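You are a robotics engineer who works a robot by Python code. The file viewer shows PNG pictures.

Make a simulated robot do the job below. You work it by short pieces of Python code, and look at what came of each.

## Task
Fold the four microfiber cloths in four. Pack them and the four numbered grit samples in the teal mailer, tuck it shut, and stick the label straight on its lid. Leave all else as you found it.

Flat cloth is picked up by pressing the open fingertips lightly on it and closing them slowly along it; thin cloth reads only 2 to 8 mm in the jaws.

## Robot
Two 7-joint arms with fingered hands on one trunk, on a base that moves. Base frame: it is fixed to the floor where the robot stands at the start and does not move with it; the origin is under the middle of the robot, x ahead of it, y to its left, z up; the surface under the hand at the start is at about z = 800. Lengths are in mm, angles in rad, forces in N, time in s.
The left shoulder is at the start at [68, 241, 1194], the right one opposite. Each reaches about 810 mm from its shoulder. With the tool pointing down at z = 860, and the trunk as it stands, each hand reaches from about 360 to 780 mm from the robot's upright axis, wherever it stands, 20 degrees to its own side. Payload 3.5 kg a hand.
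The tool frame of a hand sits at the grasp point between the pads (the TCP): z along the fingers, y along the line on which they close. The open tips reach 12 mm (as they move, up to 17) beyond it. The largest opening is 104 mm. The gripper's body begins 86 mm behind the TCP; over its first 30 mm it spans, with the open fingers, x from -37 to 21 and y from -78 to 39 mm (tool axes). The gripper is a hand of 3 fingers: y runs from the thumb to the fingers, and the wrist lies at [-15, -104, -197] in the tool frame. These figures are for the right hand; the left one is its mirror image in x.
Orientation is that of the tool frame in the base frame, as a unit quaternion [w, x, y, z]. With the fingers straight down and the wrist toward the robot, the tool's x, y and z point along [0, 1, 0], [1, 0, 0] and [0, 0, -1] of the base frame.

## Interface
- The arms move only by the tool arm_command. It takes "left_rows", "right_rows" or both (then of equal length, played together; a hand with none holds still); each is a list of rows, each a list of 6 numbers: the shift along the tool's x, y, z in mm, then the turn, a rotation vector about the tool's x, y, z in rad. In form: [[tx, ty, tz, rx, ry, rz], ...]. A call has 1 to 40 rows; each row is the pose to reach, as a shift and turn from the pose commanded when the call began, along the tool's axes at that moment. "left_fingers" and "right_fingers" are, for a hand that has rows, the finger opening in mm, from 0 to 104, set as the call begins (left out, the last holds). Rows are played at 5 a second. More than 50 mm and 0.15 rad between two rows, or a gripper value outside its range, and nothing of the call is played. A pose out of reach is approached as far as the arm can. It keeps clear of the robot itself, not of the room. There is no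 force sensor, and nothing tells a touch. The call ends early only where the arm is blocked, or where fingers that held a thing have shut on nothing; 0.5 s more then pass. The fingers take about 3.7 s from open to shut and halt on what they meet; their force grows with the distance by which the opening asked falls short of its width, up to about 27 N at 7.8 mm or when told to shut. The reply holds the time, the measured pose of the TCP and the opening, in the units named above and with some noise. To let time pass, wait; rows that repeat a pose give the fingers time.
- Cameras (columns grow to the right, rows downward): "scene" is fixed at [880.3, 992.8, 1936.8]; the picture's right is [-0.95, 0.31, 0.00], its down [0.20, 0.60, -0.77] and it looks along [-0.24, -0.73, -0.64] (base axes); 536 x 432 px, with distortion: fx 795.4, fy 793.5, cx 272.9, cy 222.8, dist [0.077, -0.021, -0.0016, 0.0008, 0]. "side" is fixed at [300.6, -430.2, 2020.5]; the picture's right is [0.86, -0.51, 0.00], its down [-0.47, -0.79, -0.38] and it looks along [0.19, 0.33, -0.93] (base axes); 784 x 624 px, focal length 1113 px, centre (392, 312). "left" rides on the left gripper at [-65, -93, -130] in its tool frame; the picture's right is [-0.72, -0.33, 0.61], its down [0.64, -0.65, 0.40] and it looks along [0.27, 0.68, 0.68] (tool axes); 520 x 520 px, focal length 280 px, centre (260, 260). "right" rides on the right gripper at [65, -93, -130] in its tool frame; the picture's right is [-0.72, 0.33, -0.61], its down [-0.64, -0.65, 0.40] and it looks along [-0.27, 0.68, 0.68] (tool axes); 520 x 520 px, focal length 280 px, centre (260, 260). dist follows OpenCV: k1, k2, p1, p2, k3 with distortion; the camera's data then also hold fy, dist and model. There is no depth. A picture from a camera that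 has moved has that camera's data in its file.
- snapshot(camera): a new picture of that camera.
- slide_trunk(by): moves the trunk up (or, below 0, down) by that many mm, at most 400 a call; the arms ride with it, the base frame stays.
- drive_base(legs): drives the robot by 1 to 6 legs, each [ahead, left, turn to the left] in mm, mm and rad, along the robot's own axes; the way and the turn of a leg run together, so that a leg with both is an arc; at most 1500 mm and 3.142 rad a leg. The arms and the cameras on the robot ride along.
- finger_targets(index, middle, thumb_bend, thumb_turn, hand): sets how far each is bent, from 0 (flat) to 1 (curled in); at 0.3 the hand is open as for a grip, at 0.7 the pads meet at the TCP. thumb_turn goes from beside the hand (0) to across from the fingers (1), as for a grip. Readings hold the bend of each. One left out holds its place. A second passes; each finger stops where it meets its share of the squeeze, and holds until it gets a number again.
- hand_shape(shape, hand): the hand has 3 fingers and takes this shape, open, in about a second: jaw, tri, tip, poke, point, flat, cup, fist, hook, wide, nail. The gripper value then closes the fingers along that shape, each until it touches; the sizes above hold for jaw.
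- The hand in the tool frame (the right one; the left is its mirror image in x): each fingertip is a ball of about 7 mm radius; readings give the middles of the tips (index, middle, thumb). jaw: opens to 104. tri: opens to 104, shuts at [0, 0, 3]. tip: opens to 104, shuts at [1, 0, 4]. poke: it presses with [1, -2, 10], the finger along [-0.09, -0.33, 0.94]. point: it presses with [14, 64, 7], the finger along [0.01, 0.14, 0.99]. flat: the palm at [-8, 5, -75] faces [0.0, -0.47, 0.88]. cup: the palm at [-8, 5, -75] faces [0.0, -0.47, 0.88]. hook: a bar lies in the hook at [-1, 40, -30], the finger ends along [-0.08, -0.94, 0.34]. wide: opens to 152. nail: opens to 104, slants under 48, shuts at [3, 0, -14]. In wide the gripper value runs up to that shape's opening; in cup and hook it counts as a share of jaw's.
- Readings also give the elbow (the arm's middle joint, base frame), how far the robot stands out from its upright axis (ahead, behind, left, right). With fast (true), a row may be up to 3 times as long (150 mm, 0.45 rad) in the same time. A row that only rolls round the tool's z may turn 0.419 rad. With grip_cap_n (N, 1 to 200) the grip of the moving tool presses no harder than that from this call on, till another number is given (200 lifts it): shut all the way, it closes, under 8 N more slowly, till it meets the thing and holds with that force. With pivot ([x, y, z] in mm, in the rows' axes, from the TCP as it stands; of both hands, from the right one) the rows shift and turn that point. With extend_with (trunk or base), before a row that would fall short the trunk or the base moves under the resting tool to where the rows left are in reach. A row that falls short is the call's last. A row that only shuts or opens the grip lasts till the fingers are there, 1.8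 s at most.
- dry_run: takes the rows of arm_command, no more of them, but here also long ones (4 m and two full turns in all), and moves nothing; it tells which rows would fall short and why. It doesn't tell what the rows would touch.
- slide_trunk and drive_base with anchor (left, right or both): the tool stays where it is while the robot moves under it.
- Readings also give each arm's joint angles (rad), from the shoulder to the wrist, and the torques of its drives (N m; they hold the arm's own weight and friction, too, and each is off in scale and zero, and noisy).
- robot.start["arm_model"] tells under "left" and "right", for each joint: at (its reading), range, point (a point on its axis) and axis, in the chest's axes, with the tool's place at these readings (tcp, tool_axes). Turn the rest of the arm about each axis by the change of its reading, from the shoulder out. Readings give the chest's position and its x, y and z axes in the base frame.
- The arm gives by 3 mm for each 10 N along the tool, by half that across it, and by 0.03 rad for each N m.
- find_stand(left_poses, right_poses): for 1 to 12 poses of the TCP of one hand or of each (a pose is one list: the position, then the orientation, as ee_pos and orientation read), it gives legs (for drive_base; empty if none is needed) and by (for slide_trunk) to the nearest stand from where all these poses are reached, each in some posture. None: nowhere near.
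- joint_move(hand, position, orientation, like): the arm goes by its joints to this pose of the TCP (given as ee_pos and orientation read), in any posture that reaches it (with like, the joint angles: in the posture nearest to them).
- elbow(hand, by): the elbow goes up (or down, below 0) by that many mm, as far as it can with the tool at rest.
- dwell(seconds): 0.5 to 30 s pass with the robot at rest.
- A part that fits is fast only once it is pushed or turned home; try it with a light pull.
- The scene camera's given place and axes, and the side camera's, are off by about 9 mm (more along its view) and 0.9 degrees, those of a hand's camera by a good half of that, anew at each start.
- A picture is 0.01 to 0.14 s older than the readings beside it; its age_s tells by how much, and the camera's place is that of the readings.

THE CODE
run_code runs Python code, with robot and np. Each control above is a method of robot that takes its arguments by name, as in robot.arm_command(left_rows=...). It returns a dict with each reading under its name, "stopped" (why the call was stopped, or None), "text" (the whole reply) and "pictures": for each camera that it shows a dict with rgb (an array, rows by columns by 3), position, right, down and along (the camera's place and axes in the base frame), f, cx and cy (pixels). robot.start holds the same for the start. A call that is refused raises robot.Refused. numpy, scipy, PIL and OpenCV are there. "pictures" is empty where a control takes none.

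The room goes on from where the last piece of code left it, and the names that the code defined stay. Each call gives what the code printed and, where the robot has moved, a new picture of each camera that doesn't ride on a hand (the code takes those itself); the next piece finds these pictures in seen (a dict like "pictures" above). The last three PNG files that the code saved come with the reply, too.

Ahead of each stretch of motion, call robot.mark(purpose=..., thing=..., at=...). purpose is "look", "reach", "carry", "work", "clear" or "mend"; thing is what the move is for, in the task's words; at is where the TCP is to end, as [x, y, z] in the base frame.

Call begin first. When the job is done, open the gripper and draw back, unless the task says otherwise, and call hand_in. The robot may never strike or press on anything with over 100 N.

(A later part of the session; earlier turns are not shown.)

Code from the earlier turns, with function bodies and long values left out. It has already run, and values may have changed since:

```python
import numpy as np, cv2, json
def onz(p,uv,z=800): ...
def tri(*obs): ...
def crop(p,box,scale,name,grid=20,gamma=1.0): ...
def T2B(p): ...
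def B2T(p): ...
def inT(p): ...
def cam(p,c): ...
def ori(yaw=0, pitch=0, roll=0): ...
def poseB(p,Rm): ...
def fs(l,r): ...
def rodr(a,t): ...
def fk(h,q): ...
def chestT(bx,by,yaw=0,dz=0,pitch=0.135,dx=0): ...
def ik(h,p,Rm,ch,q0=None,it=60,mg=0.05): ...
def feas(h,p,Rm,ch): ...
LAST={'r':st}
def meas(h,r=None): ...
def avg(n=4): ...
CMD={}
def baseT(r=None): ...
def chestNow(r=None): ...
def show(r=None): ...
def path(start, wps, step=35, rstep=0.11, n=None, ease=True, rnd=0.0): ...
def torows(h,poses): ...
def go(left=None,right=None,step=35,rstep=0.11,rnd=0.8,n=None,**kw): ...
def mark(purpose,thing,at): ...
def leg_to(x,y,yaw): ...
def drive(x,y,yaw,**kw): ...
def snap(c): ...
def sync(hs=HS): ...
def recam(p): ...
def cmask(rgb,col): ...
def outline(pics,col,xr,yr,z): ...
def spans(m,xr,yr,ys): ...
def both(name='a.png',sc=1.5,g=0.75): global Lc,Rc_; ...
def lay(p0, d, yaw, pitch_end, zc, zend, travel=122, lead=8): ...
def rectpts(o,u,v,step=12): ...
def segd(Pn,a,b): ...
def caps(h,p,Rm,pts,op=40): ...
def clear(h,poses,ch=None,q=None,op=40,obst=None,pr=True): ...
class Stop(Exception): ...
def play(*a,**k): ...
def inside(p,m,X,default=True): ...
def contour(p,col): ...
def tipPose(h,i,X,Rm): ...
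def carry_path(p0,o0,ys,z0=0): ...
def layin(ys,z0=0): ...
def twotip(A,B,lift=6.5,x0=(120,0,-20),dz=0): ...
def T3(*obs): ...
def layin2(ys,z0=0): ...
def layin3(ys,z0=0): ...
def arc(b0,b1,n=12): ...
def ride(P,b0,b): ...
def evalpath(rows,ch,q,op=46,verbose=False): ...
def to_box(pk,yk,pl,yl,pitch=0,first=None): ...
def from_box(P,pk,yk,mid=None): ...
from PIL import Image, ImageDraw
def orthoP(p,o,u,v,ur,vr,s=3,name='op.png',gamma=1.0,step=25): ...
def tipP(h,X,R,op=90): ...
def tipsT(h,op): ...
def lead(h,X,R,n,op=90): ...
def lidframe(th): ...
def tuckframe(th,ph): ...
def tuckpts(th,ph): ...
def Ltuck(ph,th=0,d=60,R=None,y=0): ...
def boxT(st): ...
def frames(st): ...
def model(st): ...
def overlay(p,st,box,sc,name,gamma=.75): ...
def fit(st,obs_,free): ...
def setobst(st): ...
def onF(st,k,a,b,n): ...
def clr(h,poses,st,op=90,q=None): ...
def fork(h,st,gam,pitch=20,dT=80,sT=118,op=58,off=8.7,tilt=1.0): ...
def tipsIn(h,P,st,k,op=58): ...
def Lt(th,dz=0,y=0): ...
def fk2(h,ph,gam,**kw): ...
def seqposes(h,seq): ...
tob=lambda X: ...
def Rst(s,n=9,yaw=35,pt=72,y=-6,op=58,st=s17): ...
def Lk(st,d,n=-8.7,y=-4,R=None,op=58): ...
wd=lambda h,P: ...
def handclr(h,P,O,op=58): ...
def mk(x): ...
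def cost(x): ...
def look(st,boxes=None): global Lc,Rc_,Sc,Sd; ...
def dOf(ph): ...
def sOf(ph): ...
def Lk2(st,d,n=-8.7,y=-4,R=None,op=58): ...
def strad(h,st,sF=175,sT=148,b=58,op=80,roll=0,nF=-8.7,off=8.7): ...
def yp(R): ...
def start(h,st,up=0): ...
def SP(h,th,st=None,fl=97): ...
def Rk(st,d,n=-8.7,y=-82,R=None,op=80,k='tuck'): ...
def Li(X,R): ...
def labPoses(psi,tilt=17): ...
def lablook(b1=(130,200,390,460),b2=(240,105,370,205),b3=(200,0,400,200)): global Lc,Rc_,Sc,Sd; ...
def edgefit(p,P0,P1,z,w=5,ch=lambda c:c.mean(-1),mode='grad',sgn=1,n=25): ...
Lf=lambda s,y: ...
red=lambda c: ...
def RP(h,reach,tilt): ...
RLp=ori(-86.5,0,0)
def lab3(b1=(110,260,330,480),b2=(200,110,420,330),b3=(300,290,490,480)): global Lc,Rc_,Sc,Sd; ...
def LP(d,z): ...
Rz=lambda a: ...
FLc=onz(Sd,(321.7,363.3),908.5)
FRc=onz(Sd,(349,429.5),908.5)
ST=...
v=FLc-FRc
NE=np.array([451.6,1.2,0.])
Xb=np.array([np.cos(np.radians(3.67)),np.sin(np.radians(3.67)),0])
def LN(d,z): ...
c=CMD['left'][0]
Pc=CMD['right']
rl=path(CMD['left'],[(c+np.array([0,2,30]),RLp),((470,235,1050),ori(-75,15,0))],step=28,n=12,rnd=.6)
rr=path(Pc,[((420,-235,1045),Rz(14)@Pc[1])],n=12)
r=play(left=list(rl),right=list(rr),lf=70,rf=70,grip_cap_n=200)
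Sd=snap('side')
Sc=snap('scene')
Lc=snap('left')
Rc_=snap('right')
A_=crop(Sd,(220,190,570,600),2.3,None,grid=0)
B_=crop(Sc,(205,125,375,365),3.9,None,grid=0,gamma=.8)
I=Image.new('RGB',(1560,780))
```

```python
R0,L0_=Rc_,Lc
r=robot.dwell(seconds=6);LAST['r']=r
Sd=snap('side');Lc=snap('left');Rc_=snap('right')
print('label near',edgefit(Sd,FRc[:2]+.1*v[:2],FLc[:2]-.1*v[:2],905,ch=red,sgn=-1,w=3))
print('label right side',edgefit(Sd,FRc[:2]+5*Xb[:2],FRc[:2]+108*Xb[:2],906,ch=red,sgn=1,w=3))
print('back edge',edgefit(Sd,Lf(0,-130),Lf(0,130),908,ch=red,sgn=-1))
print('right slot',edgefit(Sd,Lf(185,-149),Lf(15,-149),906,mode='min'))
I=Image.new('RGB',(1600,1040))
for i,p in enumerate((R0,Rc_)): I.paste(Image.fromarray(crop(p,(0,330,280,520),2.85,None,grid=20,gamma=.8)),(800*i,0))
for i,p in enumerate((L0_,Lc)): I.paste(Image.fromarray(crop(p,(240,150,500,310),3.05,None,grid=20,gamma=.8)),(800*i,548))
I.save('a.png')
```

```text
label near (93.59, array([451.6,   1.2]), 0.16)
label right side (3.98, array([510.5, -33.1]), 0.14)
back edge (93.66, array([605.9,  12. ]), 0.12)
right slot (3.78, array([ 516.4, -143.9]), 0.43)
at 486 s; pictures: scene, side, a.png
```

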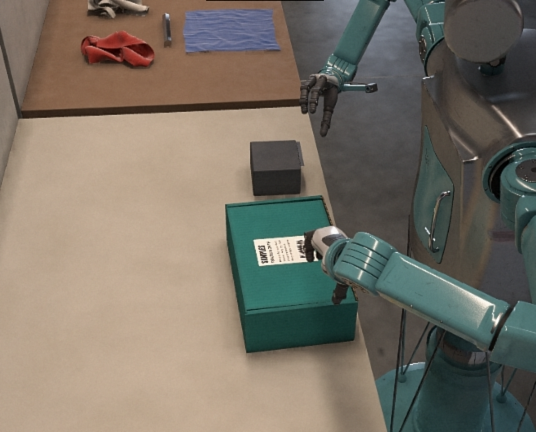

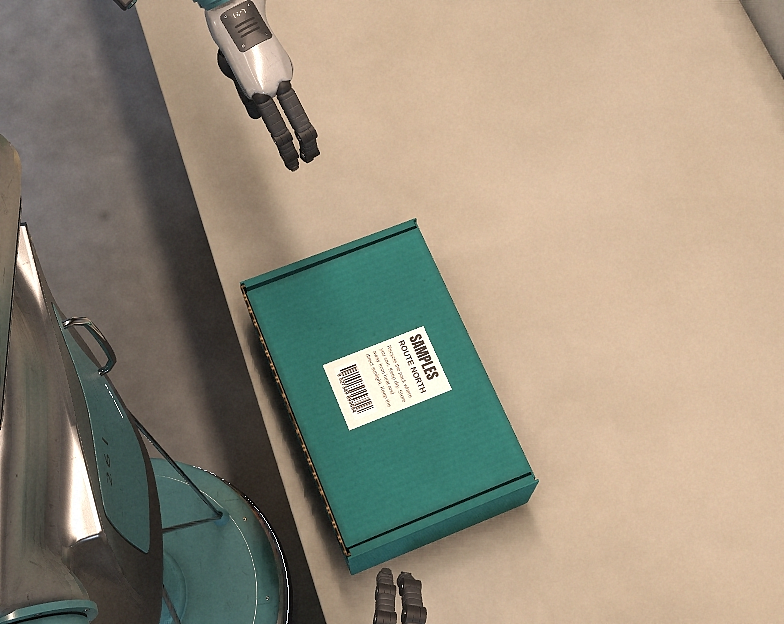

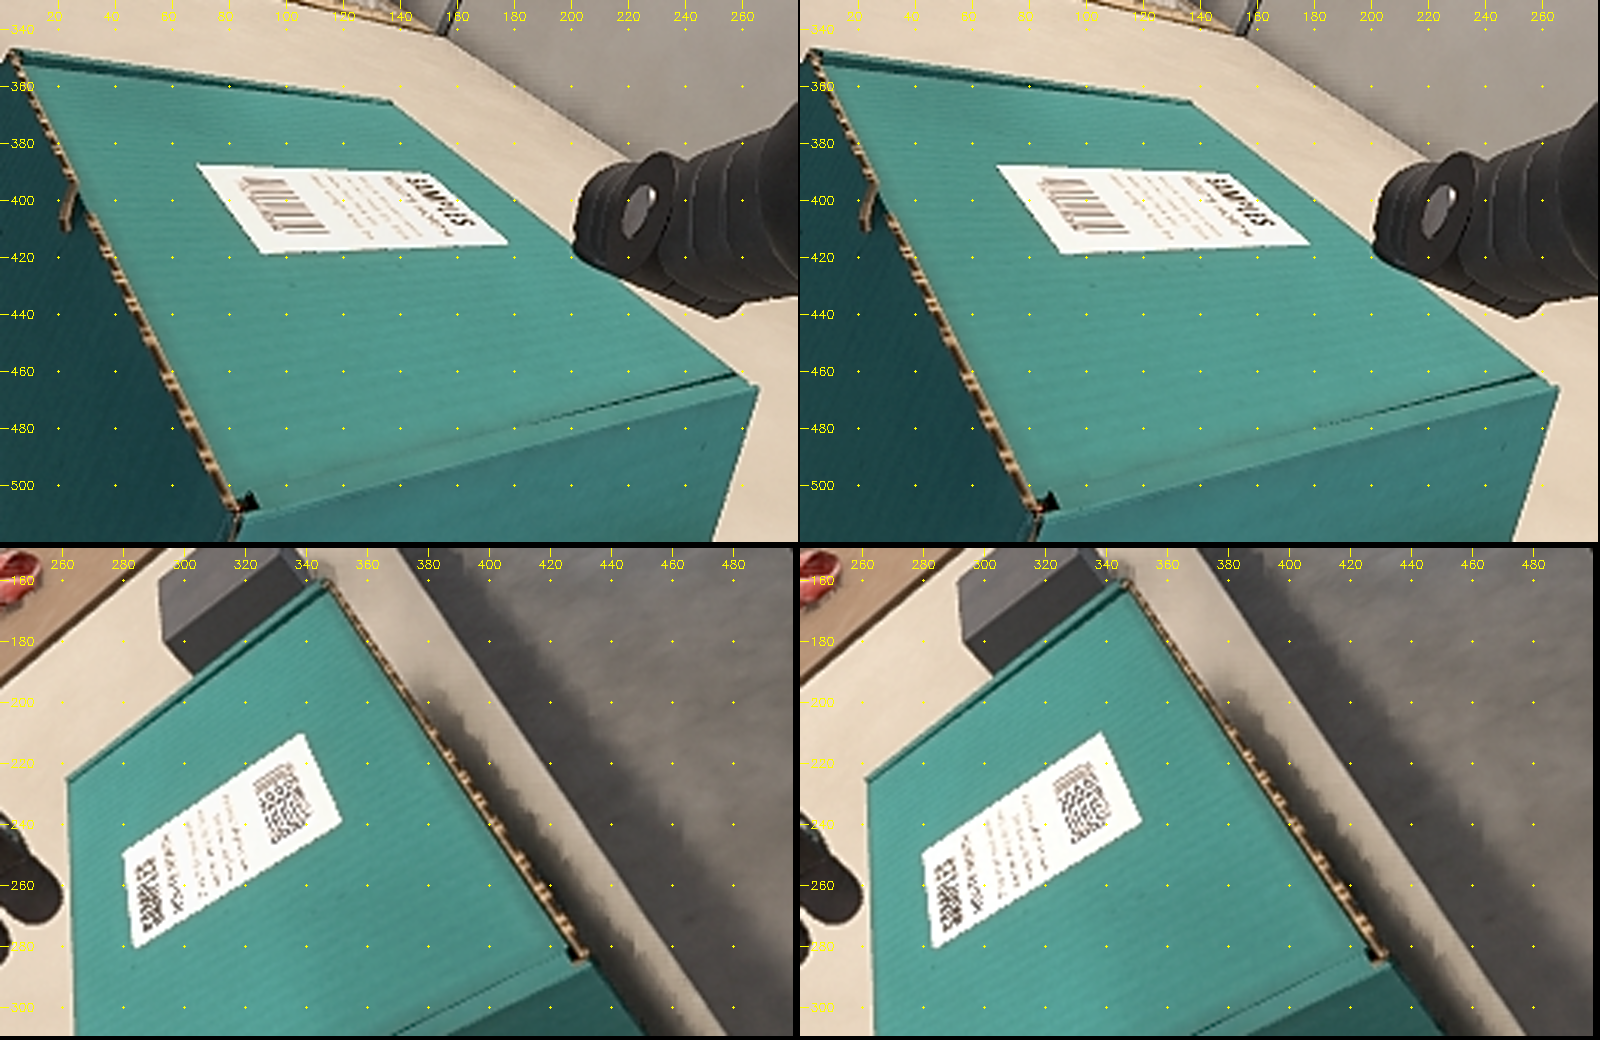

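Request:
hand_in()

```text
Handed in.
```

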